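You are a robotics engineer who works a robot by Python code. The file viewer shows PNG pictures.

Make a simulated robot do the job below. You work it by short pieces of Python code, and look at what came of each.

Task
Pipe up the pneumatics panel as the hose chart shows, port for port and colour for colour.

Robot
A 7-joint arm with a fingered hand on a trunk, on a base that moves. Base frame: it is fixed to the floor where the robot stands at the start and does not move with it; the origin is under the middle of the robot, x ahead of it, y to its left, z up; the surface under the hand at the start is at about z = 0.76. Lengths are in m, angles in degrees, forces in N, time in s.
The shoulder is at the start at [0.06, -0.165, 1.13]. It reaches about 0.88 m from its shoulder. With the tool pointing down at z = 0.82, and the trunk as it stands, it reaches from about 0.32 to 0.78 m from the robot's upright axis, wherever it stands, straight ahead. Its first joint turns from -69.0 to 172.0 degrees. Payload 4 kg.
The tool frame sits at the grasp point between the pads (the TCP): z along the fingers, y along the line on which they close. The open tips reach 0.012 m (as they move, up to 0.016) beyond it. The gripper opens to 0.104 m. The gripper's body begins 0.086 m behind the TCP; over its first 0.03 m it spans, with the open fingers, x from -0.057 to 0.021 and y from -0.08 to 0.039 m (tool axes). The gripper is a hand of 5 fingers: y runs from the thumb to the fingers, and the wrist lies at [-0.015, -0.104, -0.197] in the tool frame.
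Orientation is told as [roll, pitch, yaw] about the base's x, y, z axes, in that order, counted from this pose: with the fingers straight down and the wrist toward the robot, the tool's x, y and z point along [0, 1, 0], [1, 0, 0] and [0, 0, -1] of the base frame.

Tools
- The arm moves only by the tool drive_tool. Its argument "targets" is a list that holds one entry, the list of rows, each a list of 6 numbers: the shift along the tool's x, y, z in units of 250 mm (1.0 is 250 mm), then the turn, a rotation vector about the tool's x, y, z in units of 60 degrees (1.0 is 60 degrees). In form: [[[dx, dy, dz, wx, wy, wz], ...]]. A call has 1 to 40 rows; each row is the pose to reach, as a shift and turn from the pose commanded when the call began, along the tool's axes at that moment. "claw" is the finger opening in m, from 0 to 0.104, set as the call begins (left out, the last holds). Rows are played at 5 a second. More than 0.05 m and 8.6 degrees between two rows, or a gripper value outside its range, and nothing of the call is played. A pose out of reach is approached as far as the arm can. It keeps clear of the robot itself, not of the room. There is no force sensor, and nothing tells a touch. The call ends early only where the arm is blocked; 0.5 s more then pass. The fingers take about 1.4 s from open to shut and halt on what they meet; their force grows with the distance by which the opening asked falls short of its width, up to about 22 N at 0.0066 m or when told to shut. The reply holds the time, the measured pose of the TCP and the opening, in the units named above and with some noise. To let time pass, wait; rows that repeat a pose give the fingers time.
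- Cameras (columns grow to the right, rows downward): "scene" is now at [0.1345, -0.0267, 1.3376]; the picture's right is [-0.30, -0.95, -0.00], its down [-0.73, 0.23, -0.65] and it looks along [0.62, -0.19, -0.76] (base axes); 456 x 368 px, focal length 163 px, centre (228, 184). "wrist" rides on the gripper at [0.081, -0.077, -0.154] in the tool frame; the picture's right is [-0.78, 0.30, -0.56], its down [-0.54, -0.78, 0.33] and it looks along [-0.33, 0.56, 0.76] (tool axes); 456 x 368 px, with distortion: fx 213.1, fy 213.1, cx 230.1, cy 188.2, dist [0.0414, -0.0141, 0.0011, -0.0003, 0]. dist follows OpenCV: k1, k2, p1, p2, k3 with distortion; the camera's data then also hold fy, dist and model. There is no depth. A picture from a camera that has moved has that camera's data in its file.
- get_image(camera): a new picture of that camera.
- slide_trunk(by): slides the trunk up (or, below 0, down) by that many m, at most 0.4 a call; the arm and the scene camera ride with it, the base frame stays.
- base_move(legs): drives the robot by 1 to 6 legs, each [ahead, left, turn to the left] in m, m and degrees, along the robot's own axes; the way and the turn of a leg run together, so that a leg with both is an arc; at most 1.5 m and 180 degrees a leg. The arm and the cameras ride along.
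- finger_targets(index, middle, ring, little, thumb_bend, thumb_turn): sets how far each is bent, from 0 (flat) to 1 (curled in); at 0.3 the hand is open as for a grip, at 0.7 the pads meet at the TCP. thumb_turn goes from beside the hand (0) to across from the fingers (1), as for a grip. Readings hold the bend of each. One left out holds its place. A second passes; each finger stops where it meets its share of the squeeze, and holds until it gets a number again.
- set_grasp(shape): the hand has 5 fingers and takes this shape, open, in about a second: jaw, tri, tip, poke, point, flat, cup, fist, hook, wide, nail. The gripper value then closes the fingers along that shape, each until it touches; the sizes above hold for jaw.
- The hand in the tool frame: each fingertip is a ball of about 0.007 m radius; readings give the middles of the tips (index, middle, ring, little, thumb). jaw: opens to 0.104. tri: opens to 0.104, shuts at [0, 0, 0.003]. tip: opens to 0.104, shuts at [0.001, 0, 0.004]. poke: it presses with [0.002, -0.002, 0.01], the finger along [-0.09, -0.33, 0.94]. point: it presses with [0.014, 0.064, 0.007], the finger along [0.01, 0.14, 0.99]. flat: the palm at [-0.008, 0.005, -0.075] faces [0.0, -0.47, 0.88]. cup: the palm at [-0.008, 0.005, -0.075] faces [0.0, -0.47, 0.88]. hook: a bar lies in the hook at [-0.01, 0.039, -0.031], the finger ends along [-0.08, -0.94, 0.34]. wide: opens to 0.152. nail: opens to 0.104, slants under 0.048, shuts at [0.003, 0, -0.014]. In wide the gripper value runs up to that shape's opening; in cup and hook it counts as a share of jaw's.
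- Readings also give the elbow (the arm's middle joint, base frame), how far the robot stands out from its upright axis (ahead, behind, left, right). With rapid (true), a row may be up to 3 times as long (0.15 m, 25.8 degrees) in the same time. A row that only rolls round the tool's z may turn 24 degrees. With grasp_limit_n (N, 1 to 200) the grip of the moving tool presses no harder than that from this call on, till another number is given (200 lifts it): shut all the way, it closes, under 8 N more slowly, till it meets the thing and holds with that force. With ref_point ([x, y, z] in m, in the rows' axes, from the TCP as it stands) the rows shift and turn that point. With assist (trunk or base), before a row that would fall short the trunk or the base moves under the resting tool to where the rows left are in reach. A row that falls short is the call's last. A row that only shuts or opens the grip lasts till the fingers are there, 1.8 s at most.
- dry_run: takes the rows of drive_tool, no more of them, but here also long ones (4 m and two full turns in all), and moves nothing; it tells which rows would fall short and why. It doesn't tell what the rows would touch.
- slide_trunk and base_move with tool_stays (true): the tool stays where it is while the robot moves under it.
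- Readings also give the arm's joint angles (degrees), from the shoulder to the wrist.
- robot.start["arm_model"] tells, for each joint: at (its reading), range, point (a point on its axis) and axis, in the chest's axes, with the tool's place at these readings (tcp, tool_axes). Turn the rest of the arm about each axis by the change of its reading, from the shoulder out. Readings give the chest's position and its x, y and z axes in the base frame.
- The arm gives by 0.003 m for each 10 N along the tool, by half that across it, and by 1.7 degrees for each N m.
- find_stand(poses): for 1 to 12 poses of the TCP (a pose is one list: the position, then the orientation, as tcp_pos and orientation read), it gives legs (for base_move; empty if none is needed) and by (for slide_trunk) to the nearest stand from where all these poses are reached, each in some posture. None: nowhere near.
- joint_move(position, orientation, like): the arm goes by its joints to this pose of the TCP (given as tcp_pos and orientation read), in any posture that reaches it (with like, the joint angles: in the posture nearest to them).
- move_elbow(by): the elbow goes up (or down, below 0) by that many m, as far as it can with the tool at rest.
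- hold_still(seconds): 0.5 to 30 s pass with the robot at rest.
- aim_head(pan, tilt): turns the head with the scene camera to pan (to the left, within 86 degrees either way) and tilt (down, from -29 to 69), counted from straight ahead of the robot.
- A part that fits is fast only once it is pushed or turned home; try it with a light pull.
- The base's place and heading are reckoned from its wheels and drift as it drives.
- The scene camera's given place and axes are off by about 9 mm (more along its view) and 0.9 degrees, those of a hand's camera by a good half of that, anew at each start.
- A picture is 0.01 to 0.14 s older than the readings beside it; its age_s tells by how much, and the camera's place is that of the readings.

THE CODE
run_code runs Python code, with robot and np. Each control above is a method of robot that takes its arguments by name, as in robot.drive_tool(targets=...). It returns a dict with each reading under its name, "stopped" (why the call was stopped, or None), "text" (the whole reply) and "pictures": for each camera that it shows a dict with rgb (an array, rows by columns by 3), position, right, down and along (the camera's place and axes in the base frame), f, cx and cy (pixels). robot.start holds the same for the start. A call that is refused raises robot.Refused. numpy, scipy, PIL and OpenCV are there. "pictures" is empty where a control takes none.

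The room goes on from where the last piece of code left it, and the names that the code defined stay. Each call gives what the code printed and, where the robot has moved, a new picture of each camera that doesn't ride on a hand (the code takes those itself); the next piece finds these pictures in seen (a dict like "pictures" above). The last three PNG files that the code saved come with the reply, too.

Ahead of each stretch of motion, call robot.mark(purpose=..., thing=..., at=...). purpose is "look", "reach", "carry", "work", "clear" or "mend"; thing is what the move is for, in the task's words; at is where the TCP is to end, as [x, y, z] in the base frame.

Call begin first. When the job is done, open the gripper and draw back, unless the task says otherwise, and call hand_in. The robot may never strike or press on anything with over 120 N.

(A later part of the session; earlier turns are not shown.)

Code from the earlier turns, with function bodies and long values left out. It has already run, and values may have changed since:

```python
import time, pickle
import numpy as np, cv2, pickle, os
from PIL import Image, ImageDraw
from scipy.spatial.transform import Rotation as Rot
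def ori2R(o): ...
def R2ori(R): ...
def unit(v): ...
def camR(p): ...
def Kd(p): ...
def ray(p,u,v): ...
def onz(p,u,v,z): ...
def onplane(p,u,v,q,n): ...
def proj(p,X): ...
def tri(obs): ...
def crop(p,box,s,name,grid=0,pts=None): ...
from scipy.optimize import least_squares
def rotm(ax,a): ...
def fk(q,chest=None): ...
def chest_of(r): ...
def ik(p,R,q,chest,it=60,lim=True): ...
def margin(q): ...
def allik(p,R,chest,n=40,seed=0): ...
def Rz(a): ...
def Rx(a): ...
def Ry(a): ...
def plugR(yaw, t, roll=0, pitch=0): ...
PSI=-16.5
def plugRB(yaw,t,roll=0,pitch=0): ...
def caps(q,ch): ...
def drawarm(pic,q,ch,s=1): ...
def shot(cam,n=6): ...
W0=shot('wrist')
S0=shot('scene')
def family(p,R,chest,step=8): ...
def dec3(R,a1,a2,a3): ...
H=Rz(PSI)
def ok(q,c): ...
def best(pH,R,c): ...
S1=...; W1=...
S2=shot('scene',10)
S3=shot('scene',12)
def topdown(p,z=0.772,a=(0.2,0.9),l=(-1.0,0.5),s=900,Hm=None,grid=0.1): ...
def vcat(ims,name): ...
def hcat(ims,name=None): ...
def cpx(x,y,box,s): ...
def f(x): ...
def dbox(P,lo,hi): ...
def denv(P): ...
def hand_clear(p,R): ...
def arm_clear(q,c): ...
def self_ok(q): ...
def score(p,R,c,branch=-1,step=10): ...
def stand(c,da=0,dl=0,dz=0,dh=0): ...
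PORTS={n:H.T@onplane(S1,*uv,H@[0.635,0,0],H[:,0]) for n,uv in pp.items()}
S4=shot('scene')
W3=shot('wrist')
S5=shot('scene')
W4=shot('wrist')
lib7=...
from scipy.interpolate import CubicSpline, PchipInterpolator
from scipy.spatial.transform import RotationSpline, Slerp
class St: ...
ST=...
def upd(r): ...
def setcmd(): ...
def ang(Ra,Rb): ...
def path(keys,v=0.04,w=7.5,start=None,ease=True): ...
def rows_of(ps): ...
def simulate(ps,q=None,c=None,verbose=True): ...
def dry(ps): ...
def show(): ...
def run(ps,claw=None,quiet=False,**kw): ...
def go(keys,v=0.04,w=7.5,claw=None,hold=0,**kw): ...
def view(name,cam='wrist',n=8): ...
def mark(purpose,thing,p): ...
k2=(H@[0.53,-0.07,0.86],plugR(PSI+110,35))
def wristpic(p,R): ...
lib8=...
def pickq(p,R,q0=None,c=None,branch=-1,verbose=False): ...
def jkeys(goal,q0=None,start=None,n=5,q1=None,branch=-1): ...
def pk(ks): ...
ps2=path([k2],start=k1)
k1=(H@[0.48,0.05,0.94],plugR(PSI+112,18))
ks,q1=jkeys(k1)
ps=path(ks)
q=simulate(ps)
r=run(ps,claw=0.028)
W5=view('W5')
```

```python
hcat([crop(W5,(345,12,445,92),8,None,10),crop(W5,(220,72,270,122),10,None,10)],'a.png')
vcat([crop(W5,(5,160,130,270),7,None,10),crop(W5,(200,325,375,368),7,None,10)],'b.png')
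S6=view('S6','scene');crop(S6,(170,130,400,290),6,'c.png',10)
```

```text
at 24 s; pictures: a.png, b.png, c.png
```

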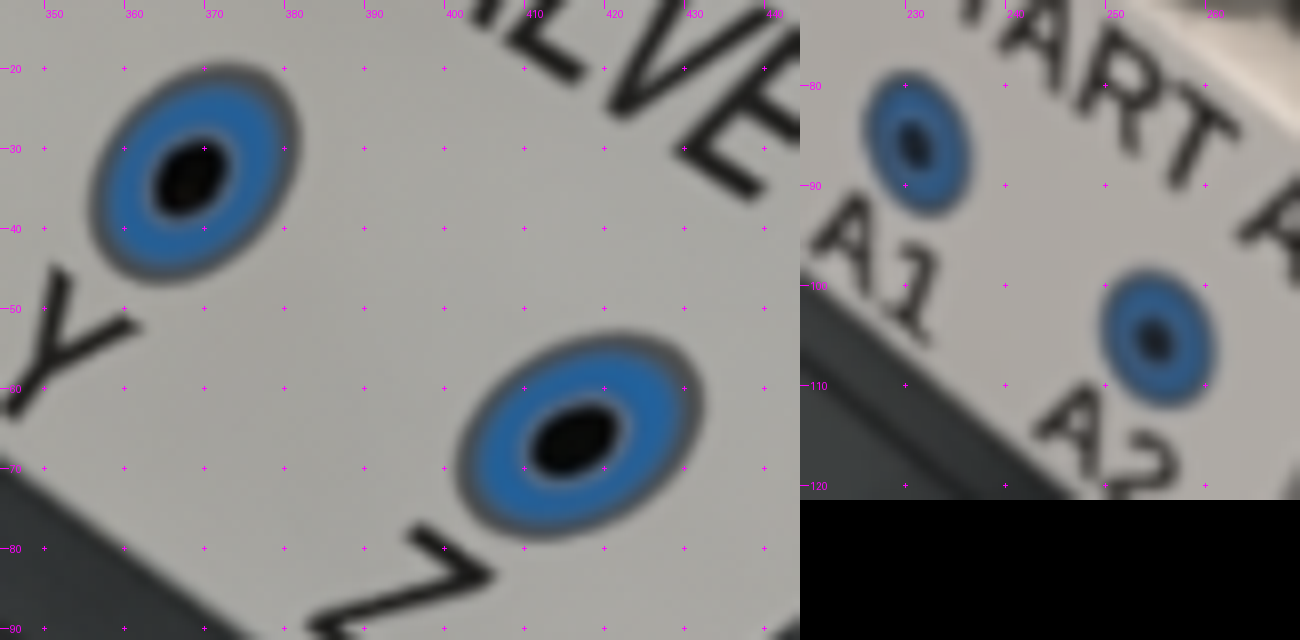

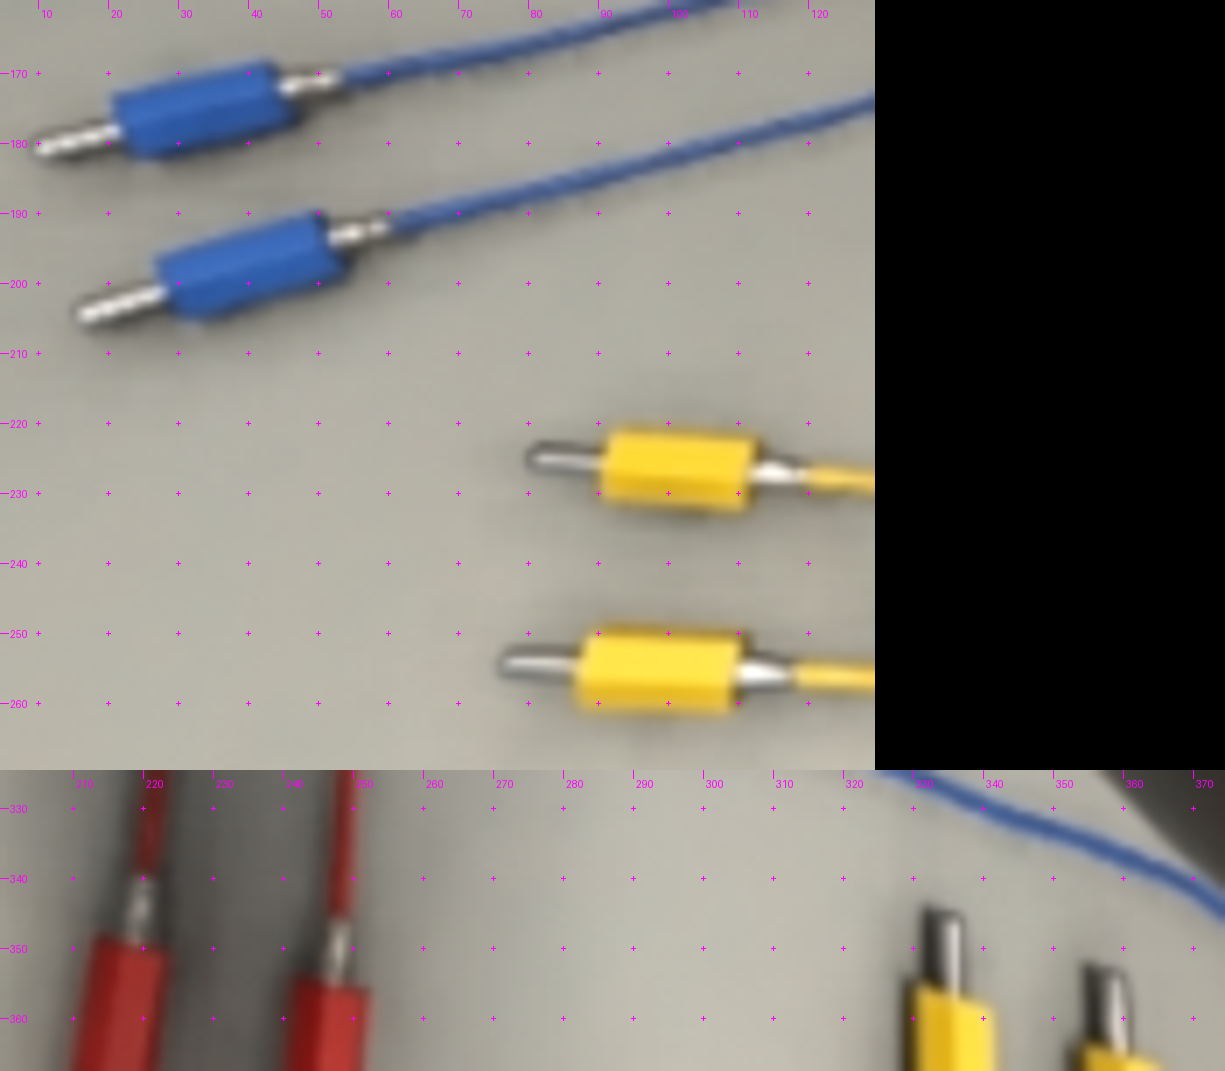

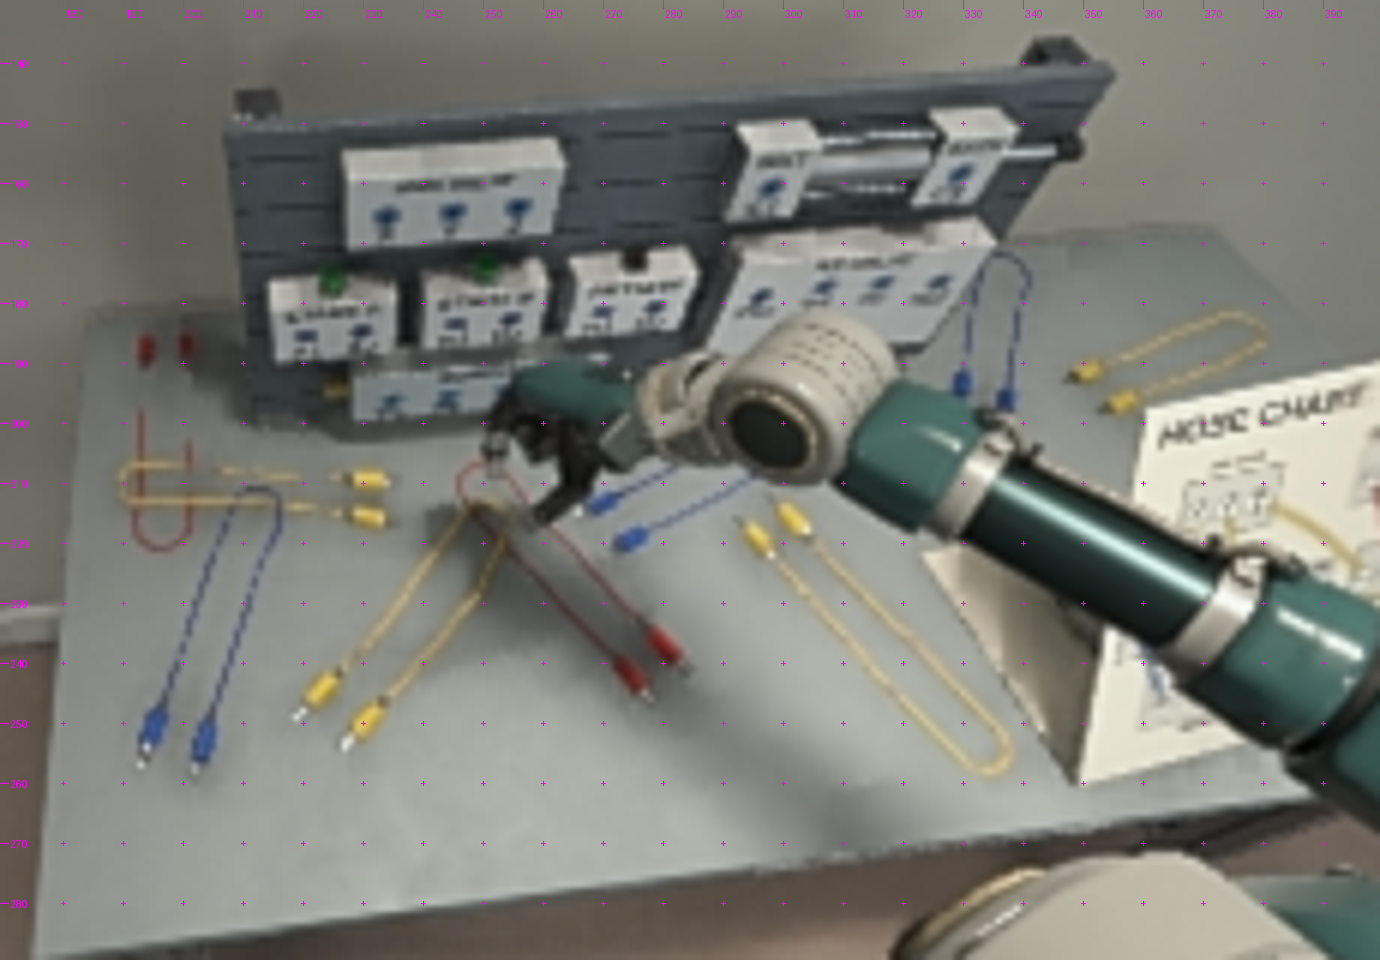

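```python
lib9=r'''
from scipy.ndimage import gaussian_filter
if not hasattr(ST,'cal'):
    ST.cal={'wrist':np.zeros(6),'scene':np.zeros(6)};ST.obs={};ST.pts={};ST.standoff={}
    ST.dim=dict(L=0.030,R=0.008,stem=0.016,rs=0.0033);ST.sig={'wrist':0.9,'scene':0.6};ST.ring=np.array([0.0033,0.0042,0.0075,0.009])
def cal(p,x=None):
    """picture with the calibrated camera pose (current odometry frame of its own stand)"""
    x=ST.cal[p['cam']] if x is None else x
    R=Rot.from_matrix(camR(p)).as_matrix();o=dict(p)
    o['position']=np.array(p['position'])+R@x[:3];R=R@Rot.from_rotvec(x[3:]).as_matrix()
    o['right'],o['down'],o['along']=R.T
    return o
def fproj(p,X):
    c=(np.atleast_2d(X)-p['position'])@camR(p);K,d=Kd(p)
    x=c[:,0]/c[:,2];y=c[:,1]/c[:,2];r2=x*x+y*y;k=1+d[0]*r2+d[1]*r2*r2
    return np.stack([K[0,0]*(x*k+2*d[2]*x*y+d[3]*(r2+2*x*x))+K[0,2],K[1,1]*(y*k+d[2]*(r2+2*y*y)+2*d[3]*x*y)+K[1,2]],-1)
SS=8
def polycov(polys,box,sig):
    x0,y0,x1,y1=box;h,w=y1-y0,x1-x0
    lab=np.zeros((h*SS,w*SS),np.uint8)
    for i,P in polys:
        Q=np.round(((P-[x0,y0]+0.5)*SS-0.5)*16).astype(np.int32)
        cv2.fillConvexPoly(lab,Q,int(i),8,4)
    out={}
    for i in sorted(set(i for i,_ in polys)):
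        m=cv2.resize((lab==i).astype(np.float32),(w,h),interpolation=cv2.INTER_AREA)
        out[i]=cv2.GaussianBlur(m,(0,0),sig) if sig>0 else m
    return out
def frame_d(d,up=(0,0,1)):
    d=unit(d);l=unit(np.cross(up,d));return np.array([d,l,np.cross(d,l)]).T
def plugpolys(p,c,F,roll,dim=None,metal=True):
    dim=dim or ST.dim;L=dim['L'];Rr=dim['R']
    a=np.radians(roll+np.arange(6)*60);ring=np.outer(np.cos(a),F[:,1])*Rr+np.outer(np.sin(a),F[:,2])*Rr
    fr=c+F[:,0]*L/2+ring;bk=c-F[:,0]*L/2+ring;o=p['position'];pf=fproj(p,fr);pb=fproj(p,bk)
    body=[]
    for i in range(6):
        j=(i+1)%6;n=ring[i]+ring[j]
        if n@(o-fr[i])>0:body.append((i+1,np.array([pf[i],pf[j],pb[j],pb[i]])))
    fv=F[:,0]@(o-fr[0])>0;bv=F[:,0]@(o-bk[0])<0
    if fv:body.append((7,pf))
    if bv:body.append((8,pb))
    if not metal:return body
    b=np.radians(np.arange(12)*30);u=np.outer(np.cos(b),F[:,1])+np.outer(np.sin(b),F[:,2])
    rs=dim['rs'];sl=dim['stem']
    S=np.vstack([c+F[:,0]*(L/2+x)+u*r for x,r in((0,rs),(sl-rs,rs),(sl-rs*0.5,rs*0.87),(sl-rs*0.13,rs*0.5),(sl,0))])
    T=np.vstack([c-F[:,0]*(L/2+x)+u*r for x,r in((0,0.004),(0.011,0.0027))])
    hull=lambda X:cv2.convexHull(fproj(p,X).astype(np.float32))[:,0,:].astype(float)
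    st=[(9,hull(S))];fe=[(10,hull(T))]
    return (st if not fv else [])+(fe if not bv else [])+body+(st if fv else [])+(fe if bv else [])
def chroma(rgb):
    x=rgb.astype(float);return np.stack([x[...,0]-x[...,1],x[...,2]-(x[...,0]+x[...,1])/2],-1)
def roi_of(p,polys,m=6):
    P=np.vstack([q for _,q in polys]);lo=np.floor(P.min(0)).astype(int)-m;hi=np.ceil(P.max(0)).astype(int)+m
    return (max(lo[0],0),max(lo[1],0),min(hi[0],456),min(hi[1],368))
class PlugObs:
    def __init__(s,p,c,F,roll=0,occ=None,dil=3,wl=0.25):
        s.p=p;pl=plugpolys(p,c,F,roll,metal=False);s.box=roi_of(p,pl,8);x0,y0,x1,y1=s.box
        m=sum(polycov(pl,s.box,0).values())>0.1
        s.mask=cv2.dilate(m.astype(np.uint8),cv2.getStructuringElement(cv2.MORPH_ELLIPSE,(2*dil+1,2*dil+1)))>0
        if occ is not None:s.mask&=~occ[y0:y1,x0:x1]
        im=p['rgb'][y0:y1,x0:x1];s.Y=chroma(im)[s.mask];s.sig=ST.sig[p['cam']]
    def res(s,c,F,roll,dim=None,sig=None):
        cov=polycov(plugpolys(s.p,c,F,roll,dim),s.box,sig or s.sig)
        B=[v[s.mask] for k,v in cov.items() if k<=8]
        if not B:return (s.Y-s.Y.mean(0)).ravel()
        tot=sum(B);A=np.stack([np.ones_like(tot),tot]+B,1)
        reg=np.diag([0,0]+[0.15]*len(B))
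        w=np.linalg.solve(A.T@A+reg+1e-9*np.eye(A.shape[1]),A.T@s.Y)
        return (s.Y-A@w).ravel()
def lm(f,x,steps,it=12,verbose=False):
    x=np.array(x,float);steps=np.array(steps,float);r=f(x);lam=1e-3
    for k in range(it):
        J=np.stack([(f(x+np.eye(len(x))[i]*steps[i])-f(x-np.eye(len(x))[i]*steps[i]))/2 for i in range(len(x))],1)
        A=J.T@J;g=J.T@r;ok=False
        for tries in range(6):
            dx=-np.linalg.solve(A+lam*np.diag(np.diag(A))+1e-9*np.eye(len(x)),g);r2=f(x+dx*steps)
            if r2@r2<r@r:x=x+dx*steps;r=r2;lam=max(lam/5,1e-6);ok=True;break
            lam*=8
        if not ok or np.abs(dx).max()<0.05:break
    return x,r,np.sqrt(np.diag(np.linalg.inv(A+1e-9*np.eye(len(x)))))*steps
def dirH(yaw,pitch=0):
    y,q=np.radians([yaw,pitch]);return H@np.array([np.cos(y)*np.cos(q),np.sin(y)*np.cos(q),np.sin(q)])
def colmask(rgb,col):
    x=rgb.astype(float);r,g,b=x[...,0],x[...,1],x[...,2];s=x.sum(-1)+40
    v={'b':(b-(r+g)/2)/s*1.3,'y':(np.minimum(r,g*1.2)-b)/s,'r':(r-np.maximum(g,b))/s*0.9-np.abs(g-b)/s}[col]
    return v
def snap(p,X,col,rad=0.012):
    """pixel of the coloured blob nearest to where X projects"""
    uv=fproj(p,X)[0];dep=(X-p['position'])@p['along'];k=p['f']/dep
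    v=gaussian_filter(np.clip(colmask(p['rgb'],col),0,0.25),max(0.006*k,0.8))
    yy,xx=np.mgrid[0:368,0:456];v=v*np.exp(-((xx-uv[0])**2+(yy-uv[1])**2)/(2*(2.5*rad*k)**2))*(np.hypot(xx-uv[0],yy-uv[1])<1.6*rad*k+2)
    j,i=np.unravel_index(np.argmax(v),v.shape);return np.array([i,j],float)
def fit_table(p,a,l,yaw,col,z=None,occ=None,dosnap=True,free_roll=False):
    """plug lying on the bench: returns a,l,yaw (H frame), centre pixel, rms"""
    z=ST.zp if z is None else z;X=H@[a,l,z]
    if dosnap:X=onz(p,*snap(p,X,col),z)
    x=np.r_[(H.T@X)[:2],yaw,0]
    for dil in(4,3,2):
        o=PlugObs(p,H@[x[0],x[1],z],frame_d(dirH(x[2])),x[3],occ,dil)
        x,r,sd=lm(lambda x:np.r_[o.res(H@[x[0],x[1],z],frame_d(dirH(x[2])),x[3]),x[3]*(0.3 if free_roll else 30)],x,[3e-4,3e-4,1,3])
    return x,fproj(p,H@[x[0],x[1],z])[0],np.sqrt(np.mean(r**2))
def fit_port(p,X,occ=None,dosnap=True,free=False):
    n=H[:,0];e1=H[:,1];e2=H[:,2]
    if dosnap:X=onplane(p,*snap(p,X,'b',0.01),X,n)
    b=np.radians(np.arange(40)*9);u=np.outer(np.cos(b),e1)+np.outer(np.sin(b),e2)
    def polys(X,rr):return [(4-i,fproj(p,X+u*rr[3-i])) for i in range(4)]
    for rep in range(2):
        big=[(1,fproj(p,X+u*(ST.ring[3]+0.002)))];box=roi_of(p,big,6);x0,y0,x1,y1=box
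        mask=cv2.dilate((polycov(big,box,0)[1]>0.3).astype(np.uint8),np.ones((3,3) if p['cam']=='wrist' else (1,1),np.uint8))>0
        if occ is not None:mask&=~occ[y0:y1,x0:x1]
        Y=p['rgb'][y0:y1,x0:x1].astype(float)[mask]
        def f(x):
            cov=polycov(polys(X+e1*x[0]+e2*x[1],x[2:6] if free else ST.ring),box,x[6] if free else ST.sig[p['cam']])
            A=np.stack([np.ones(mask.sum()),cov[1][mask],cov[3][mask],cov[2][mask]+cov[4][mask]],1)
            w=np.linalg.solve(A.T@A+1e-3*np.eye(4),A.T@Y);return (Y-A@w).ravel()
        x,r,sd=lm(f,np.r_[0,0,ST.ring,ST.sig[p['cam']]] if free else [0,0],[2.5e-4]*6+[0.05] if free else [3e-4,4e-4])
        X=X+e1*x[0]+e2*x[1]
    if free:print(x[2:])
    return X,fproj(p,X)[0],np.sqrt(np.mean(r**2))
def overlay(p,polys,s=8,box=None,m=12):
    box=box or roi_of(p,polys,m);im=crop(p,tuple(int(v) for v in box),s,None);d=ImageDraw.Draw(im)
    for _,P in polys:
        Q=(P-[box[0],box[1]]+0.5)*s;d.line([tuple(q) for q in Q]+[tuple(Q[0])],fill=(0,255,0),width=1)
    return im
'''
open('/workdir/lib9.py','w').write(lib9);exec(lib9)
ST.zp=0.778
p=cal(W5)
for n,uv in dict(Y=(368.5,33.5),Z=(416.5,66),A1=(231,86),A2=(255,105.5)).items():
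    X=onplane(p,*uv,H@[0.635,0,0],H[:,0]);X,uv2,rms=fit_port(p,X,dosnap=False,free=True);print(n,H.T@X,uv2,rms)
PL={'b1a':(0.395,0.316,165),'b1b':(0.385,0.28,165),'y2a':(0.417,0.19,135),'y2b':(0.39,0.16,135),'r2a':(0.40,-0.04,210),'r2b':(0.425,-0.075,210),'b2a':(0.553,-0.06,110),'b2b':(0.513,-0.073,110),'y3a':(0.507,-0.18,20),'y3b':(0.525,-0.216,20),'y1a':(0.597,0.138,265),'y1b':(0.56,0.14,260),'r1a':(0.77,0.338,0),'r1b':(0.77,0.298,0),'b3a':(0.65,-0.435,145),'b3b':(0.625,-0.465,145),'y4a':(0.66,-0.565,108),'y4b':(0.62,-0.58,108)}
ims=[]
for n in['b1b','y2a','y2b','b2b','y1a','y1b']:
    t0=time.time();x,uv,rms=fit_table(p,*PL[n],n[0])
    o=PlugObs(p,H@[x[0],x[1],ST.zp],frame_d(dirH(x[2])),0,None,3)
    y,r_,sd=lm(lambda y:o.res(H@[y[0],y[1],ST.zp],frame_d(dirH(y[2])),y[3],dict(ST.dim,L=y[4],R=y[5]),y[6]),np.r_[x,0.03,0.008,0.9],[3e-4,3e-4,1,3,3e-4,2e-4,0.05])
    print(n,x,uv,rms,'|',y[3:],np.sqrt(np.mean(r_**2)),time.time()-t0)
    ims.append(overlay(p,plugpolys(p,H@[x[0],x[1],ST.zp],frame_d(dirH(x[2])),0),7,m=6))
vcat([hcat(ims[:3]),hcat(ims[3:])],'a.png')
```

```text
[0.0029 0.0037 0.0074 0.0092 0.6383]
Y [0.635  0.0743 1.0546] [368.3286  33.7995] 3.4552248480296623
[0.0029 0.0038 0.0073 0.0091 0.6184]
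Z [0.635  0.0288 1.0549] [416.351   66.5549] 6.364378030738583
[0.0026 0.0033 0.0069 0.0091 0.5941]
A1 [0.635  0.1792 0.9351] [231.2269  86.0783] 8.00600710908688
[0.0024 0.0034 0.007  0.009  0.6214]
A2 [0.635  0.1359 0.9358] [255.208  105.5809] 5.2866168557415225
b1b [  0.3937   0.271  161.5076  -0.0629] [ 42.0601 197.2238] 13.83248257586857 | [10.8174  0.0247  0.0069  1.2881] 1.4284072261681569 0.571641206741333
y2a [  0.4226   0.1849 128.6262  -0.6351] [103.2575 226.1392] 16.763834132309547 | [0.0861 0.0252 0.0074 1.1659] 3.414879810531682 0.4171111583709717
y2b [  0.3979   0.154  128.544    0.1057] [100.5602 254.6236] 16.604287523631168 | [-1.2447  0.0255  0.0071  1.2616] 3.1958187920487138 0.5979351997375488
b2b [  0.5236  -0.0793 114.5528  -0.1849] [280.5862 303.6764] 9.301298503615214 | [-5.8015  0.0258  0.0069  1.236 ] 2.5480192517267897 0.49701929092407227
y1a [  0.6001   0.1304 259.6421  -0.6072] [214.103  182.7374] 11.836050565301639 | [-3.6222  0.0254  0.0071  1.2958] 2.2289673872098423 0.2887885570526123
y1b [  0.5638   0.1342 250.6609   0.2128] [198.9346 192.6207] 11.33544539522648 | [3.2784 0.0262 0.0071 1.2604] 2.9359716076029394 0.3789651393890381
at 24 s; pictures: a.png
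```

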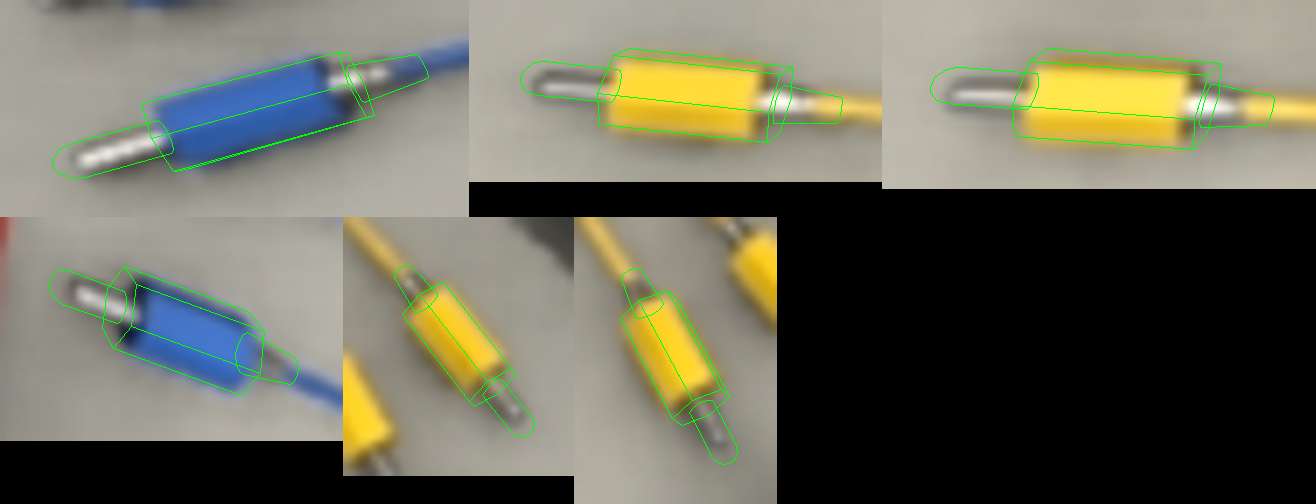

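```python
ST.dim=dict(L=0.0258,R=0.0071,stem=0.0145,rs=0.003);ST.ring=np.array([0.0029,0.0037,0.0073,0.0091]);ST.sig={'wrist':0.62,'scene':0.5};ST.sigc={'wrist':1.25,'scene':1.0}
lib9=lib9.replace("s.sig=ST.sig[p['cam']]","s.sig=ST.sigc[p['cam']]");open('/workdir/lib9.py','w').write(lib9);exec(lib9)
# hand mask for wrist pictures (coarse polygon, pinch shape)
def handmask(op=0.025):
    m=np.zeros((368,456),np.uint8)
    cv2.fillPoly(m,[np.array([(456,222),(370,168),(318,140),(296,141),(282,152),(258,165),(240,183),(227,202),(230,216),(252,214),(254,226),(250,242),(225,237),(212,245),(212,262),(222,270),(248,276),(262,286),(290,279),(322,267),(335,305),(360,335),(388,356),(390,368),(456,368)])],1)
    if op>0.06:cv2.fillPoly(m,[np.array([(282,150),(236,166),(236,188),(252,200),(245,255),(196,290),(196,316),(245,308),(290,279)])],1)
    return m>0
def inpic(uv,m=6):return m<uv[0]<456-m and m<uv[1]<368-m
def collect(name,ports=True,plugs=None,occ=None,quiet=False):
    p0=ST.views[name];p=cal(p0);out={}
    if p['cam']=='wrist' and occ is None:occ=handmask(0.1 if name in('W0','W1','W3','W4') else 0.025)
    items=([(n,H@X) for n,X in PORTS.items()] if ports else [])+[(n,H@[*PL[n][:2],ST.zp]) for n in (PL if plugs is None else plugs)]
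    for n,X in items:
        c=(X-p['position'])@camR(p)
        if c[2]<0.03 or np.hypot(c[0],c[1])/c[2]>1.8:continue
        uv=fproj(p,X)[0]
        if not inpic(uv):continue
        if occ is not None and occ[int(uv[1]),int(uv[0])]:continue
        try:
            if n in PORTS:X2,uv2,rms=fit_port(p,X,occ);col='b'
            else:x,uv2,rms=fit_table(p,*PL[n],n[0],occ=occ);col=n[0]
        except Exception as e:continue
        if not inpic(uv2):continue
        if occ is not None and occ[max(int(uv2[1])-6,0):int(uv2[1])+7,max(int(uv2[0])-6,0):int(uv2[0])+7].any():continue
        k=p['f']/c[2]
        st=gaussian_filter(colmask(p['rgb'],col),max(0.004*k,0.5))[int(round(uv2[1])),int(round(uv2[0]))]
        if st>0.05 and np.linalg.norm(uv2-uv)<0.022*k+1.5:out[n]=uv2
        elif not quiet:print('  rej',name,n,round(st,3),(uv2-uv).round(1))
    return out
t0=time.time();ims=[]
for name in['S0','S1','S2','S3','S4','S5','S6','W0','W1','W3','W4','W5']:
    ST.obs[name]=collect(name,quiet=True);print(name,len(ST.obs[name]),list(ST.obs[name]))
print(time.time()-t0)
```

```text
S0 32 ['X', 'Y', 'Z', 'C1', 'A1', 'A2', 'B1', 'B2', 'R1', 'R2', 'V14', 'V4', 'V2', 'V1', 'P1', 'P2', 'P3', 'P4', 'b1a', 'b1b', 'y2a', 'y2b', 'r2a', 'r2b', 'b2a', 'b2b', 'y3a', 'y3b', 'y1a', 'y1b', 'r1a', 'r1b']
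S1 32 ['X', 'Y', 'Z', 'C1', 'C2', 'A1', 'A2', 'B1', 'B2', 'R1', 'R2', 'V14', 'V4', 'V2', 'V12', 'V1', 'P1', 'P2', 'P3', 'P4', 'y2a', 'y2b', 'r2a', 'y3a', 'y3b', 'y1a', 'y1b', 'r1a', 'r1b', 'b3a', 'b3b', 'y4a']
S2 29 ['X', 'Y', 'Z', 'C1', 'C2', 'A1', 'A2', 'B1', 'B2', 'R1', 'R2', 'V14', 'V4', 'V2', 'V12', 'V1', 'P1', 'P2', 'P3', 'P4', 'b1b', 'y2a', 'y2b', 'y3a', 'y3b', 'r1a', 'r1b', 'b3a', 'b3b']
S3 32 ['X', 'Y', 'Z', 'C1', 'C2', 'A1', 'A2', 'B1', 'B2', 'R1', 'R2', 'V14', 'V4', 'V2', 'V12', 'V1', 'P1', 'P2', 'P3', 'P4', 'y2a', 'y2b', 'r2a', 'y3a', 'y3b', 'y1a', 'y1b', 'r1a', 'r1b', 'b3a', 'b3b', 'y4a']
S4 24 ['X', 'Y', 'Z', 'C1', 'C2', 'A1', 'A2', 'B1', 'V14', 'V2', 'V12', 'P2', 'P3', 'b1a', 'b1b', 'y2a', 'y2b', 'r2a', 'r2b', 'r1a', 'r1b', 'b3a', 'b3b', 'y4a']
S5 26 ['X', 'Y', 'Z', 'C1', 'C2', 'B2', 'R1', 'V14', 'V4', 'V2', 'P3', 'P4', 'b1a', 'b1b', 'y2a', 'y2b', 'b2a', 'b2b', 'y3a', 'y3b', 'r1a', 'r1b', 'b3a', 'b3b', 'y4a', 'y4b']
S6 34 ['X', 'Y', 'Z', 'C1', 'C2', 'A1', 'A2', 'B1', 'B2', 'R1', 'R2', 'V14', 'V4', 'V2', 'P1', 'P2', 'b1a', 'b1b', 'y2a', 'y2b', 'r2a', 'r2b', 'b2a', 'b2b', 'y3a', 'y3b', 'y1a', 'y1b', 'r1a', 'r1b', 'b3a', 'b3b', 'y4a', 'y4b']
W0 12 ['b1a', 'b1b', 'y2a', 'y2b', 'y3b', 'y1a', 'y1b', 'r1a', 'r1b', 'b3a', 'b3b', 'y4b']
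W1 5 ['b1a', 'b1b', 'y2a', 'r1a', 'r1b']
W3 6 ['A1', 'b1a', 'y1a', 'y1b', 'r1a', 'r1b']
W4 1 ['r1a']
W5 13 ['Y', 'Z', 'A1', 'A2', 'P1', 'b1a', 'b1b', 'y2a', 'y2b', 'b2b', 'y1a', 'y1b', 'r1a']
39.76464128494263
at 24 s; pictures: none, as the robot has not moved
```

```python
lib10=r'''
from scipy.sparse import lil_matrix
BOX={'X':0,'Y':0,'Z':0,'C1':1,'C2':1,'A1':2,'A2':2,'B1':3,'B2':3,'R1':4,'R2':4,'V14':5,'V4':5,'V2':5,'V12':5,'V1':5,'P1':6,'P2':6,'P3':6,'P4':6}
ROWS=[['X','Y','Z'],['C1','C2'],['A1','A2','B1','B2','R1','R2'],['V14','V12'],['V4','V2'],['P1','P2','P3','P4']]
if not hasattr(ST,'p3'):ST.p3={};ST.vn={};ST.fixobs={};ST.yaw=0.
def standT(x):
    c=H@[0.5,0,0];R=Rz(np.degrees(x[2]));return R,c-R@c+np.r_[x[:2],0]
def ba(names=None,verbose=True,vp=3e-4,vr=1.2e-3,fs=1.5):
    names=[n for n in (names or ST.obs) if len(ST.obs[n])]
    pn=sorted(set(k for n in names for k in ST.obs[n])|set(PORTS))
    stands=sorted(set(ST.views[n]['stand'] for n in names)-{ST.stand})
    idx={};x0=[]
    def add(k,v):idx[k]=slice(len(x0),len(x0)+len(v));x0.extend(v)
    add('wrist',ST.cal['wrist']);add('scene',ST.cal['scene']);add('g',[ST.zp,np.mean([X[0] for X in PORTS.values()]),0.]);add('box',np.zeros(7))
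    for s in stands:add(('s',s),ST.standoff.get(s,np.zeros(3)))
    for n in names:add(('v',n),ST.vn.get(n,np.zeros(6)))
    for k in pn:add(k,PORTS[k] if k in PORTS else ST.p3.get(k,[*PL[k][:2],ST.zp] if k in PL else None))
    x0=np.array(x0,float);blocks=[]
    def vres(n):
        p0=ST.views[n];ks=list(ST.obs[n]);U=np.array([ST.obs[n][k] for k in ks]);sg=0.25 if p0['cam']=='wrist' else 0.3
        def f(x):
            p=cal(p0,x[idx[p0['cam']]]+x[idx[('v',n)]]);X=np.array([x[idx[k]] for k in ks])@H.T
            if p0['stand']!=ST.stand:
                R,t=standT(x[idx[('s',p0['stand'])]]);X=X@R.T+t
            e=(fproj(p,X)-U)/sg;m=np.linalg.norm(e,axis=1)[:,None]+1e-9
            return (e/m*fs*np.sqrt(np.log1p((m/fs)**2))).ravel(),e*sg
        return f,ks
    fr={n:vres(n) for n in names}
    for n in names:
        p0=ST.views[n];deps=[]
        for k in fr[n][1]:deps+=[[p0['cam'],('v',n),k]+([('s',p0['stand'])] if p0['stand']!=ST.stand else [])]*2
        blocks.append((lambda x,n=n:fr[n][0](x)[0],deps))
        blocks.append((lambda x,n=n:x[idx[('v',n)]]/([vp]*3+[vr]*3),[[('v',n)]]*6))
    blocks.append((lambda x:x[idx['wrist']]/([0.004]*3+[0.007]*3),[['wrist']]*6))
    blocks.append((lambda x:x[idx['scene']]/([0.007]*3+[0.012]*3),[['scene']]*6))
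    blocks.append((lambda x:x[idx['box']]/0.002,[['box']]*7))
    for s in stands:blocks.append((lambda x,s=s:x[idx[('s',s)]]/[0.01,0.01,0.015],[[('s',s)]]*3))
    for k in pn:
        if k in PORTS:blocks.append((lambda x,k=k:np.array([(x[idx[k]][0]-x[idx['g']][1]+x[idx['g']][2]*x[idx[k]][1]-x[idx['box']][BOX[k]])/1e-4]),[[k,'g','box']]))
        elif k[0] in'byr':blocks.append((lambda x,k=k:np.array([(x[idx[k]][2]-x[idx['g']][0])/3e-4]),[[k,'g']]))
    for row in ROWS:
        for a,b in zip(row,row[1:]):blocks.append((lambda x,a=a,b=b:np.array([(x[idx[a]][2]-x[idx[b]][2])/1e-4]),[[a,b]]))
    for (a,b),(c,d) in[(('X','Y'),('Y','Z')),(('P1','P2'),('P2','P3')),(('P2','P3'),('P3','P4')),(('A1','A2'),('B1','B2')),(('B1','B2'),('R1','R2')),(('V14','V4'),('V2','V12')),(('V4','V1'),('V1','V2'))]:
        blocks.append((lambda x,a=a,b=b,c=c,d=d:np.array([(x[idx[a]][1]-x[idx[b]][1]-x[idx[c]][1]+x[idx[d]][1])/2e-4]),[[a,b,c,d]]))
    for key,(X,uv,sg) in ST.fixobs.items():
        p0=ST.views[key[0]]
        blocks.append((lambda x,p0=p0,X=X,uv=uv,sg=sg:(fproj(cal(p0,x[idx['wrist']]),X)[0]-uv)/sg,[['wrist']]*2))
    deps=[d for b in blocks for d in b[1]];Sp=lil_matrix((len(deps),len(x0)),dtype=int)
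    for i,d in enumerate(deps):
        for k in d:Sp[i,idx[k]]=1
    F=lambda x:np.concatenate([b[0](x) for b in blocks])
    from scipy.optimize._numdiff import approx_derivative,group_columns
    Sp=Sp.tocsc();gr=group_columns(Sp)
    Jf=lambda x:approx_derivative(F,x,method='2-point',abs_step=1e-7,sparsity=(Sp,gr)).toarray()
    s=least_squares(F,x0,Jf,x_scale=1e-3,max_nfev=40,ftol=1e-5);x=s.x
    sd=np.sqrt(np.diag(np.linalg.pinv(s.jac.T@s.jac)))
    ST.cal['wrist']=x[idx['wrist']];ST.cal['scene']=x[idx['scene']];ST.zp=x[idx['g']][0];ST.yaw=np.degrees(x[idx['g']][2])
    for st in stands:ST.standoff[st]=x[idx[('s',st)]]
    for n in names:ST.vn[n]=x[idx[('v',n)]]
    ST.sd={k:sd[idx[k]] for k in pn}
    for k in pn:
        if k in PORTS:PORTS[k]=x[idx[k]].copy()
        else:
            ST.p3[k]=x[idx[k]].copy()
            if k in PL:PL[k]=(x[idx[k]][0],x[idx[k]][1],PL[k][2])
    if verbose:
        print('cost',round(s.cost,1),'n',len(deps))
        for k in['wrist','scene','g','box']+[('s',st) for st in stands]:print(k,(x[idx[k]]*1000).round(2),'sd',(sd[idx[k]]*1000).round(2))
        for n in names:
            e=fr[n][0](x)[1];m=np.linalg.norm(e,axis=1)
            if verbose>1 or n in names[-5:]:print(n,'med',np.median(m).round(2),'vn',(x[idx[('v',n)]]*1000).round(1),'bad',{k:round(v,1) for k,v in zip(fr[n][1],m) if v>0.8})
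'''
open('/workdir/lib10.py','w').write(lib10);exec(lib10)
t0=time.time();ba(fs=8,verbose=False);ba(verbose=2);print(time.time()-t0)
for k in PORTS:print(k,PORTS[k],(ST.sd[k]*1000).round(1))
for k in PL:print(k,ST.p3[k],(ST.sd[k]*1000).round(1))
```

```text
cost 70.5 n 644
wrist [-2.77  1.82  0.54 -3.96 -1.83  3.75] sd [1.18 0.82 1.41 1.57 1.49 1.76]
scene [ 5.6  -1.93 -6.12 -0.67  4.89 -4.39] sd [1.14 1.52 1.5  1.81 1.5  1.74]
g [765.84 639.85  14.18] sd [1.35 1.52 3.98]
box [-0.26  0.35 -0.2   0.05  0.32 -0.06 -0.2 ] sd [1.16 1.51 1.09 1.01 1.05 1.5  1.52]
('s', 0) [-2.82 -2.43  0.44] sd [0.67 0.62 1.17]
S0 med 0.06 vn [-0.1  0.   0.  -0.1 -0.3  0.2] bad {}
S1 med 0.09 vn [-0.  -0.   0.   0.  -0.1 -0.2] bad {'y2a': np.float64(2.4), 'y1b': np.float64(7.1), 'y4a': np.float64(2.3)}
S2 med 0.08 vn [-0.   0.  -0.   0.1 -0.6 -0.7] bad {}
S3 med 0.07 vn [ 0.  -0.   0.  -0.1  0.3  0.1] bad {'r2a': np.float64(1.2), 'y1b': np.float64(7.2), 'y4a': np.float64(2.5)}
S4 med 0.14 vn [ 0.   0.  -0.  -0.1  0.1 -0.1] bad {'P2': np.float64(1.4), 'P3': np.float64(1.4)}
S5 med 0.15 vn [ 0.  -0.  -0.   0.1  0.2  0.3] bad {}
S6 med 0.13 vn [ 0.  -0.  -0.   0.2  0.4  0.4] bad {}
W0 med 0.12 vn [ 0.   0.   0.  -0.5  0.2  0.1] bad {}
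W1 med 0.19 vn [-0.1  0.1 -0.1 -0.3 -0.7  0.3] bad {}
W3 med 0.15 vn [ 0.  -0.1  0.   0.   0.3  0.1] bad {}
W4 med 0.06 vn [ 0.  -0.   0.   0.3  0.5 -0.1] bad {}
W5 med 0.08 vn [-0.  -0.  -0.   0.3 -0.3 -0.2] bad {}
6.711040735244751
X [0.6379 0.1221 1.05  ] [1.3 1.3 1.4]
Y [0.6385 0.0753 1.05  ] [1.3 1.3 1.4]
Z [0.6392 0.0285 1.05  ] [1.4 1.3 1.4]
C1 [ 0.6424 -0.1568  1.0503] [2.1 1.6 1.8]
C2 [ 0.6445 -0.3002  1.0503] [2.3 1.9 1.8]
A1 [0.6371 0.1822 0.9284] [1.2 1.3 1.4]
A2 [0.6377 0.1384 0.9284] [1.3 1.3 1.4]
B1 [0.639  0.0626 0.9284] [1.4 1.3 1.4]
B2 [0.6396 0.0188 0.9284] [1.4 1.4 1.4]
R1 [ 0.641  -0.0571  0.9284] [1.5 1.4 1.4]
R2 [ 0.6416 -0.1009  0.9284] [1.6 1.4 1.4]
V14 [ 0.6425 -0.1884  0.9312] [2.1 1.7 2. ]
V4 [ 0.6432 -0.2402  0.9371] [2.2 1.8 2. ]
V2 [ 0.6439 -0.2897  0.9371] [2.3 1.9 2. ]
V12 [ 0.6446 -0.3416  0.9312] [2.4 2.  2. ]
V1 [ 0.6435 -0.265   0.8813] [2.2 1.8 2.2]
P1 [0.6381 0.1106 0.8348] [1.9 1.4 2.1]
P2 [0.6388 0.0608 0.8348] [1.9 1.3 2.1]
P3 [0.6395 0.011  0.8348] [1.9 1.4 2.1]
P4 [ 0.6402 -0.0387  0.8348] [2.  1.4 2.1]
b1a [0.4021 0.3178 0.7658] [0.8 1.2 1.4]
b1b [0.3893 0.2798 0.7657] [0.8 1.2 1.4]
y2a [0.419  0.1905 0.7659] [0.9 1.2 1.4]
y2b [0.3933 0.1583 0.7658] [0.9 1.2 1.4]
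r2a [ 0.4087 -0.0484  0.7659] [1.3 1.4 1.4]
r2b [ 0.4283 -0.0828  0.7658] [1.4 1.5 1.4]
b2a [ 0.5598 -0.0683  0.7658] [1.6 1.6 1.4]
b2b [ 0.5227 -0.0833  0.7658] [1.2 1.4 1.4]
y3a [ 0.5118 -0.192   0.7658] [1.5 1.5 1.4]
y3b [ 0.5285 -0.2281  0.7658] [1.6 1.6 1.4]
y1a [0.6025 0.1341 0.7659] [1.1 1.3 1.4]
y1b [0.5649 0.1381 0.7659] [1.1 1.3 1.4]
r1a [0.7722 0.3386 0.7658] [1.5 1.4 1.4]
r1b [0.7728 0.2982 0.7658] [1.5 1.4 1.4]
b3a [ 0.6571 -0.4496  0.7658] [2.1 2.1 1.4]
b3b [ 0.6344 -0.4827  0.7658] [2.1 2.1 1.4]
y4a [ 0.6596 -0.5809  0.7659] [2.6 2.6 1.4]
y4b [ 0.6212 -0.5952  0.7659] [2.4 2.5 1.4]
at 24 s; pictures: none, as the robot has not moved
```

```python
ZT=0.760;AF=0.637
lib11=r'''
TIP=np.array([0.0008,-0.001,0.0035])   # middle between the pinching tips, tool frame
def gpose(a,l,yaw,t=35,back=0.002,dz=0.0,mode='A',side=0.0):
    R=(plugR if mode=='A' else plugRB)(PSI+yaw,t)
    c=H@[a,l,ST.zp+0.0015+dz]-dirH(yaw)*back+dirH(yaw+90)*side
    return c-R@TIP,R
def sync():setcmd()
def wcam(p,R):
    W=ST.views['W5'];R0_=ori2R(W['r']['orientation']);p0=np.array(W['r']['tcp_pos'])
    o=dict(W);o['position']=p+R@R0_.T@(W['position']-p0)
    for k in('right','down','along'):o[k]=R@R0_.T@W[k]
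    return cal(o)
'''
open('/workdir/lib11.py','w').write(lib11);exec(lib11)
for n in['b2a','b2b']:
    print(n,fit_table(cal(S6),*PL[n],'b')[0])
sync()
g=gpose(0.5598,-0.0683,114,dz=0.035)
ps=path([(H@[0.535,-0.03,0.86],plugR(PSI+114,30)),g],v=0.035);simulate(ps);dry(ps)
simulate([gpose(0.5598,-0.0683,114)],simulate(ps,verbose=False))
```

```text
b2a [  0.5602  -0.0686 106.5336   0.0012]
b2b [  0.5231  -0.0838 110.3525   0.0016]
rows 7 hand clr(table,panel,chart,wall) [0.048 0.007 0.071 0.2  ] arm [0.138 0.059 0.066 0.252] margin 30.0 q [  7.  49.  -6.  54. 107. -61. -43.] elbow [ 0.23 -0.17  1.08]
dry: every row is in reach
fingertips at the last pose, as now bent (base frame): [[0.536, -0.226, 0.804], [0.518, -0.266, 0.84], [0.516, -0.284, 0.839], [0.517, -0.297, 0.837], [0.495, -0.233, 0.805]]
rows 1 hand clr(table,panel,chart,wall) [0.013 0.007 0.086 0.2  ] arm [0.103 0.059 0.078 0.252] margin 43.0 q [ 12.  45.  -7.  45. 106. -62. -50.] elbow [ 0.24 -0.15  1.07]
at 24 s; pictures: scene
```

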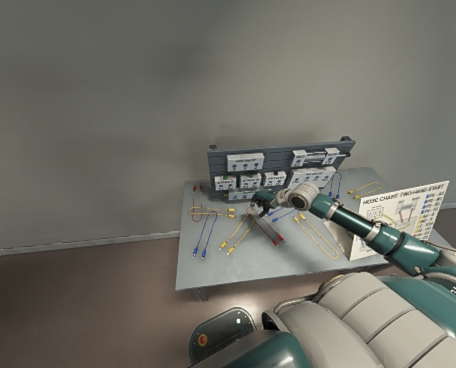

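```python
g=gpose(0.5598,-0.0683,112,dz=0.035)
r=go([(H@[0.535,-0.03,0.86],plugR(PSI+112,30)),g],v=0.035)
W6=view('W6');p=cal(W6)
ST.obs['W6']=collect('W6');print(ST.obs['W6'].keys());ba()
p=cal(W6);occ=handmask()
ims=[]
for n in['b2a','b2b']:
    x,uv,rms=fit_table(p,*PL[n],'b',occ=occ);print(n,x,uv,rms)
    ims.append(overlay(p,plugpolys(p,H@[x[0],x[1],ST.zp],frame_d(dirH(x[2])),0),8))
crop(W6,(0,0,456,368),3,'a.png',20);hcat(ims,'b.png')
```

```text
t 25.5 tcpH [ 0.5611 -0.0769  0.8069] err mm [-1.4 -4.7  2.1] deg [-0.02 -0.22 -0.  ] open 0.0247 q [  4.  49.  -2.  58. 105. -60. -41.] elbowH [ 0.214 -0.173  1.075] chest [0.0624, 0.1861, 1.3004] stopped None
   tips [0.0013, 0.02, 0.0043] [0.0003, -0.0223, 0.0027] arm clr [0.141 0.068 0.06  0.261]
  rej W6 r1a -0.014 [-4.8 -2.9]
dict_keys(['R1', 'R2', 'P1', 'P2', 'P3', 'P4', 'b2b', 'y1a', 'y1b'])
cost 73.3 n 668
wrist [-2.94  1.43  0.97 -3.73 -2.38  3.73] sd [1.05 0.76 1.28 1.32 1.39 1.62]
scene [ 5.37 -1.83 -5.52 -1.15  4.38 -4.54] sd [1.08 1.48 1.42 1.73 1.36 1.58]
g [765.41 640.16  15.91] sd [0.97 1.26 3.11]
box [-0.49  0.15  0.29  0.19 -0.04 -0.31  0.21] sd [1.09 1.48 0.98 0.95 0.96 1.48 0.97]
('s', 0) [-2.84 -2.65  0.36] sd [0.63 0.59 1.14]
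W1 med 0.19 vn [-0.1  0.1 -0.1 -0.3 -0.6  0.3] bad {}
W3 med 0.15 vn [ 0.  -0.1  0.1  0.3  0.5  0. ] bad {}
W4 med 0.08 vn [ 0.  -0.   0.   0.5  0.6 -0.1] bad {}
W5 med 0.11 vn [-0.1  0.1  0.1 -0.1 -0.9 -0.4] bad {}
W6 med 0.08 vn [ 0.1 -0.1 -0.2  0.5  0.4  0.3] bad {}
b2a [  0.5595  -0.0669 112.9176  -0.0284] [227.7119 239.9335] 2.3262162452279296
b2b [  0.5227  -0.0826 112.6559  -0.0829] [215.5498 279.8288] 3.4589968835707414
at 25 s; pictures: scene, a.png, b.png
```

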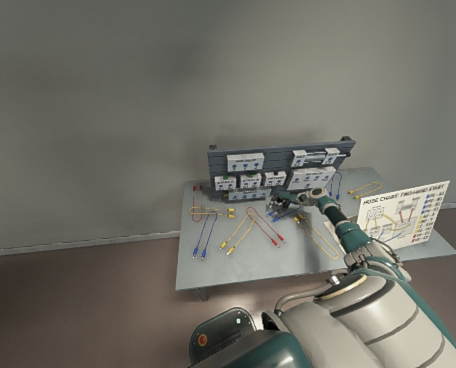

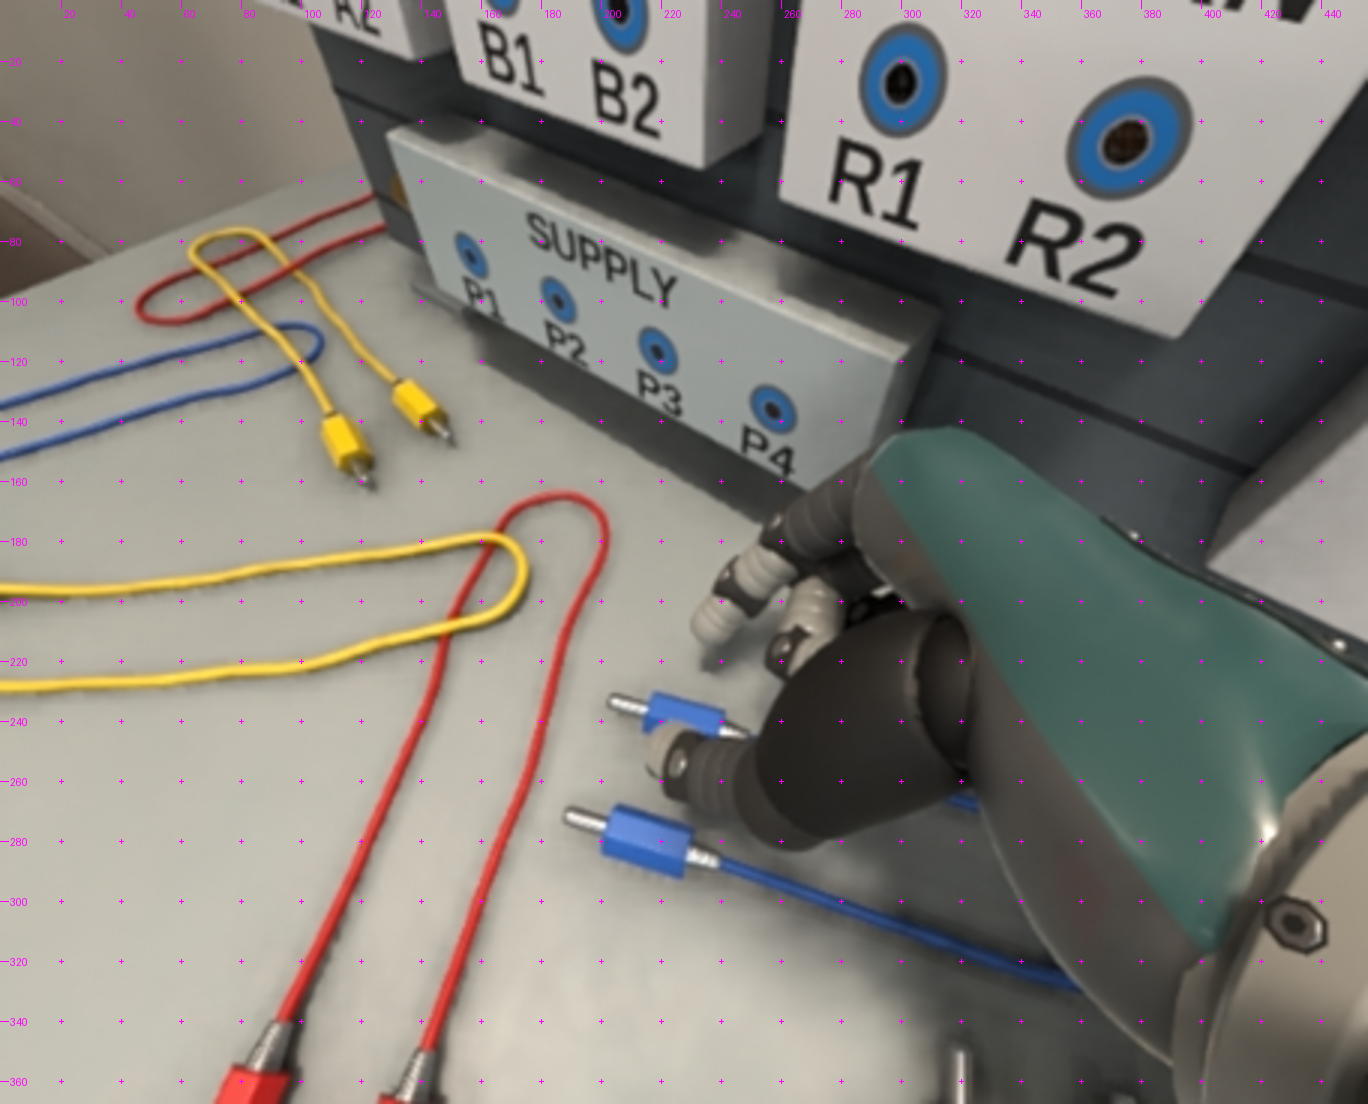

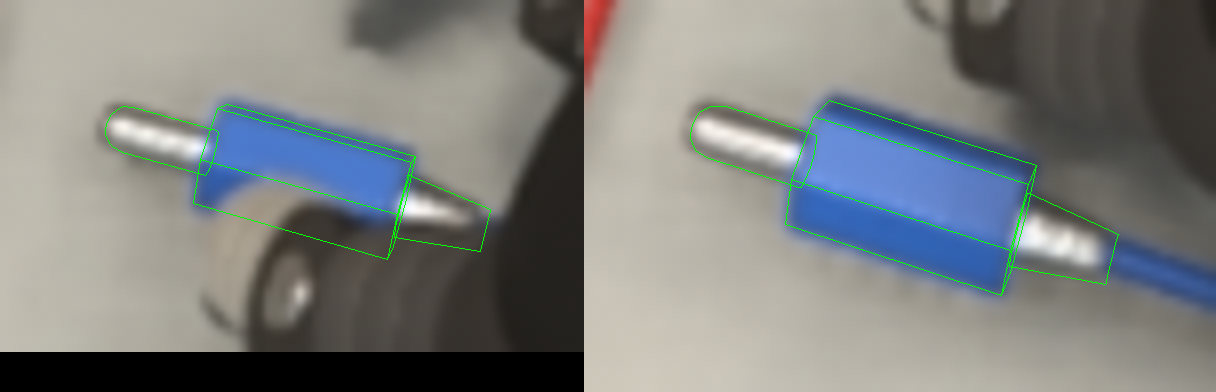

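```python
def mount(p,rr):
    R=ori2R(rr['orientation']);return R.T@(p['position']-np.array(rr['tcp_pos'])),Rot.from_matrix(R.T@camR(p)).as_rotvec()
print(mount(W0,robot.start));print(mount(W5,W5['r']));print(mount(W6,W6['r']))
print(robot.get_image(camera='wrist')['pictures']['wrist']['position'],W6['position'])
for n in('W5','W6'):
    rr=ST.views[n]['r'];print(fk(rr['joint angles'],chest_of(rr))[0]-rr['tcp_pos'],rr['chest axes'],rr['robot x, y, heading'])
print(robot.dry_run(targets=[[[0,0,0,0,0,0]]])['text']);print(ST.p+ST.R@ST.r['fingertips'][0],ST.cp+ST.cR@ST.r['fingertips'][0])
```

```text
(array([ 0.0825, -0.0786, -0.1521]), array([-0.6748,  0.6733,  2.5058]))
(array([ 0.0811, -0.0784, -0.1531]), array([-0.6755,  0.6709,  2.5072]))
(array([ 0.0836, -0.0768, -0.1512]), array([-0.6742,  0.6755,  2.5051]))
[ 0.4408 -0.2584  0.9785] [ 0.4408 -0.2584  0.9785]
[-0.0024 -0.002   0.0007] [[1.0, -0.0001, -0.001], [0.0001, 1.0, 0.0036], [0.001, -0.0036, 1.0]] [0.0624, 0.195, 0.2]
[-0.0007 -0.0001  0.0018] [[1.0, -0.0002, -0.0014], [0.0002, 1.0, 0.0041], [0.0014, -0.0041, 1.0]] [0.0624, 0.195, 0.2]
every row is in reach
fingertips at the last pose, as now bent (base frame): [[0.536, -0.227, 0.804], [0.517, -0.266, 0.84], [0.514, -0.284, 0.839], [0.514, -0.297, 0.837], [0.494, -0.232, 0.805]]
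[ 0.5357 -0.2277  0.8042] [ 0.5384 -0.2236  0.802 ]
at 25 s; pictures: scene
```

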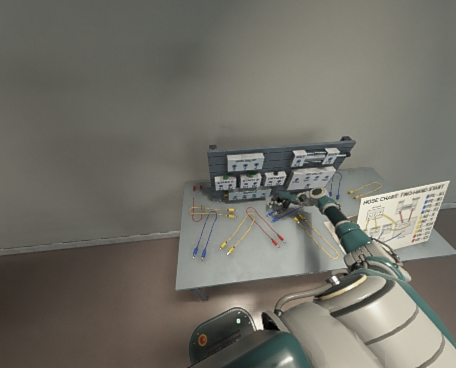

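```python
r=robot.hold_still(seconds=0.5);print(r['time'],r['tcp_pos'],r['orientation'],r['joint angles'],r['chest position'],W6['r']['tcp_pos'],W6['r']['joint angles'])
w=robot.get_image(camera='wrist')['pictures']['wrist'];print(w['position'],mount(w,r))
for n in('W1','W3','W4'):print(n,ST.views[n]['position'])
print(mount(W1,dict(tcp_pos=[0.4196,0.2007,0.9598],orientation=[-45,-0.3,73.6])),mount(W4,dict(tcp_pos=[0.4817,0.3931,1.131],orientation=[-45,-0.2,73.6])))
```

```text
26.0 [0.5161, -0.2332, 0.8067] [34.8, -0.2, 5.4] [3.7, 48.6, -2.0, 57.7, 105.2, -59.9, -40.7] [0.0623, 0.1861, 1.3004] [0.5161, -0.2331, 0.8069] [3.8, 48.6, -1.9, 57.5, 105.4, -60.1, -40.8]
[ 0.4416 -0.2591  0.9791] (array([ 0.0831, -0.076 , -0.1525]), array([-0.6747,  0.6731,  2.5063]))
W1 [0.2368 0.1739 1.0107]
W3 [0.2377 0.1744 1.1792]
W4 [0.2988 0.3651 1.181 ]
(array([ 0.0824, -0.0771, -0.1549]), array([-0.6731,  0.6713,  2.5033])) (array([ 0.083 , -0.0783, -0.154 ]), array([-0.6723,  0.6721,  2.5075]))
at 26 s; pictures: scene
```

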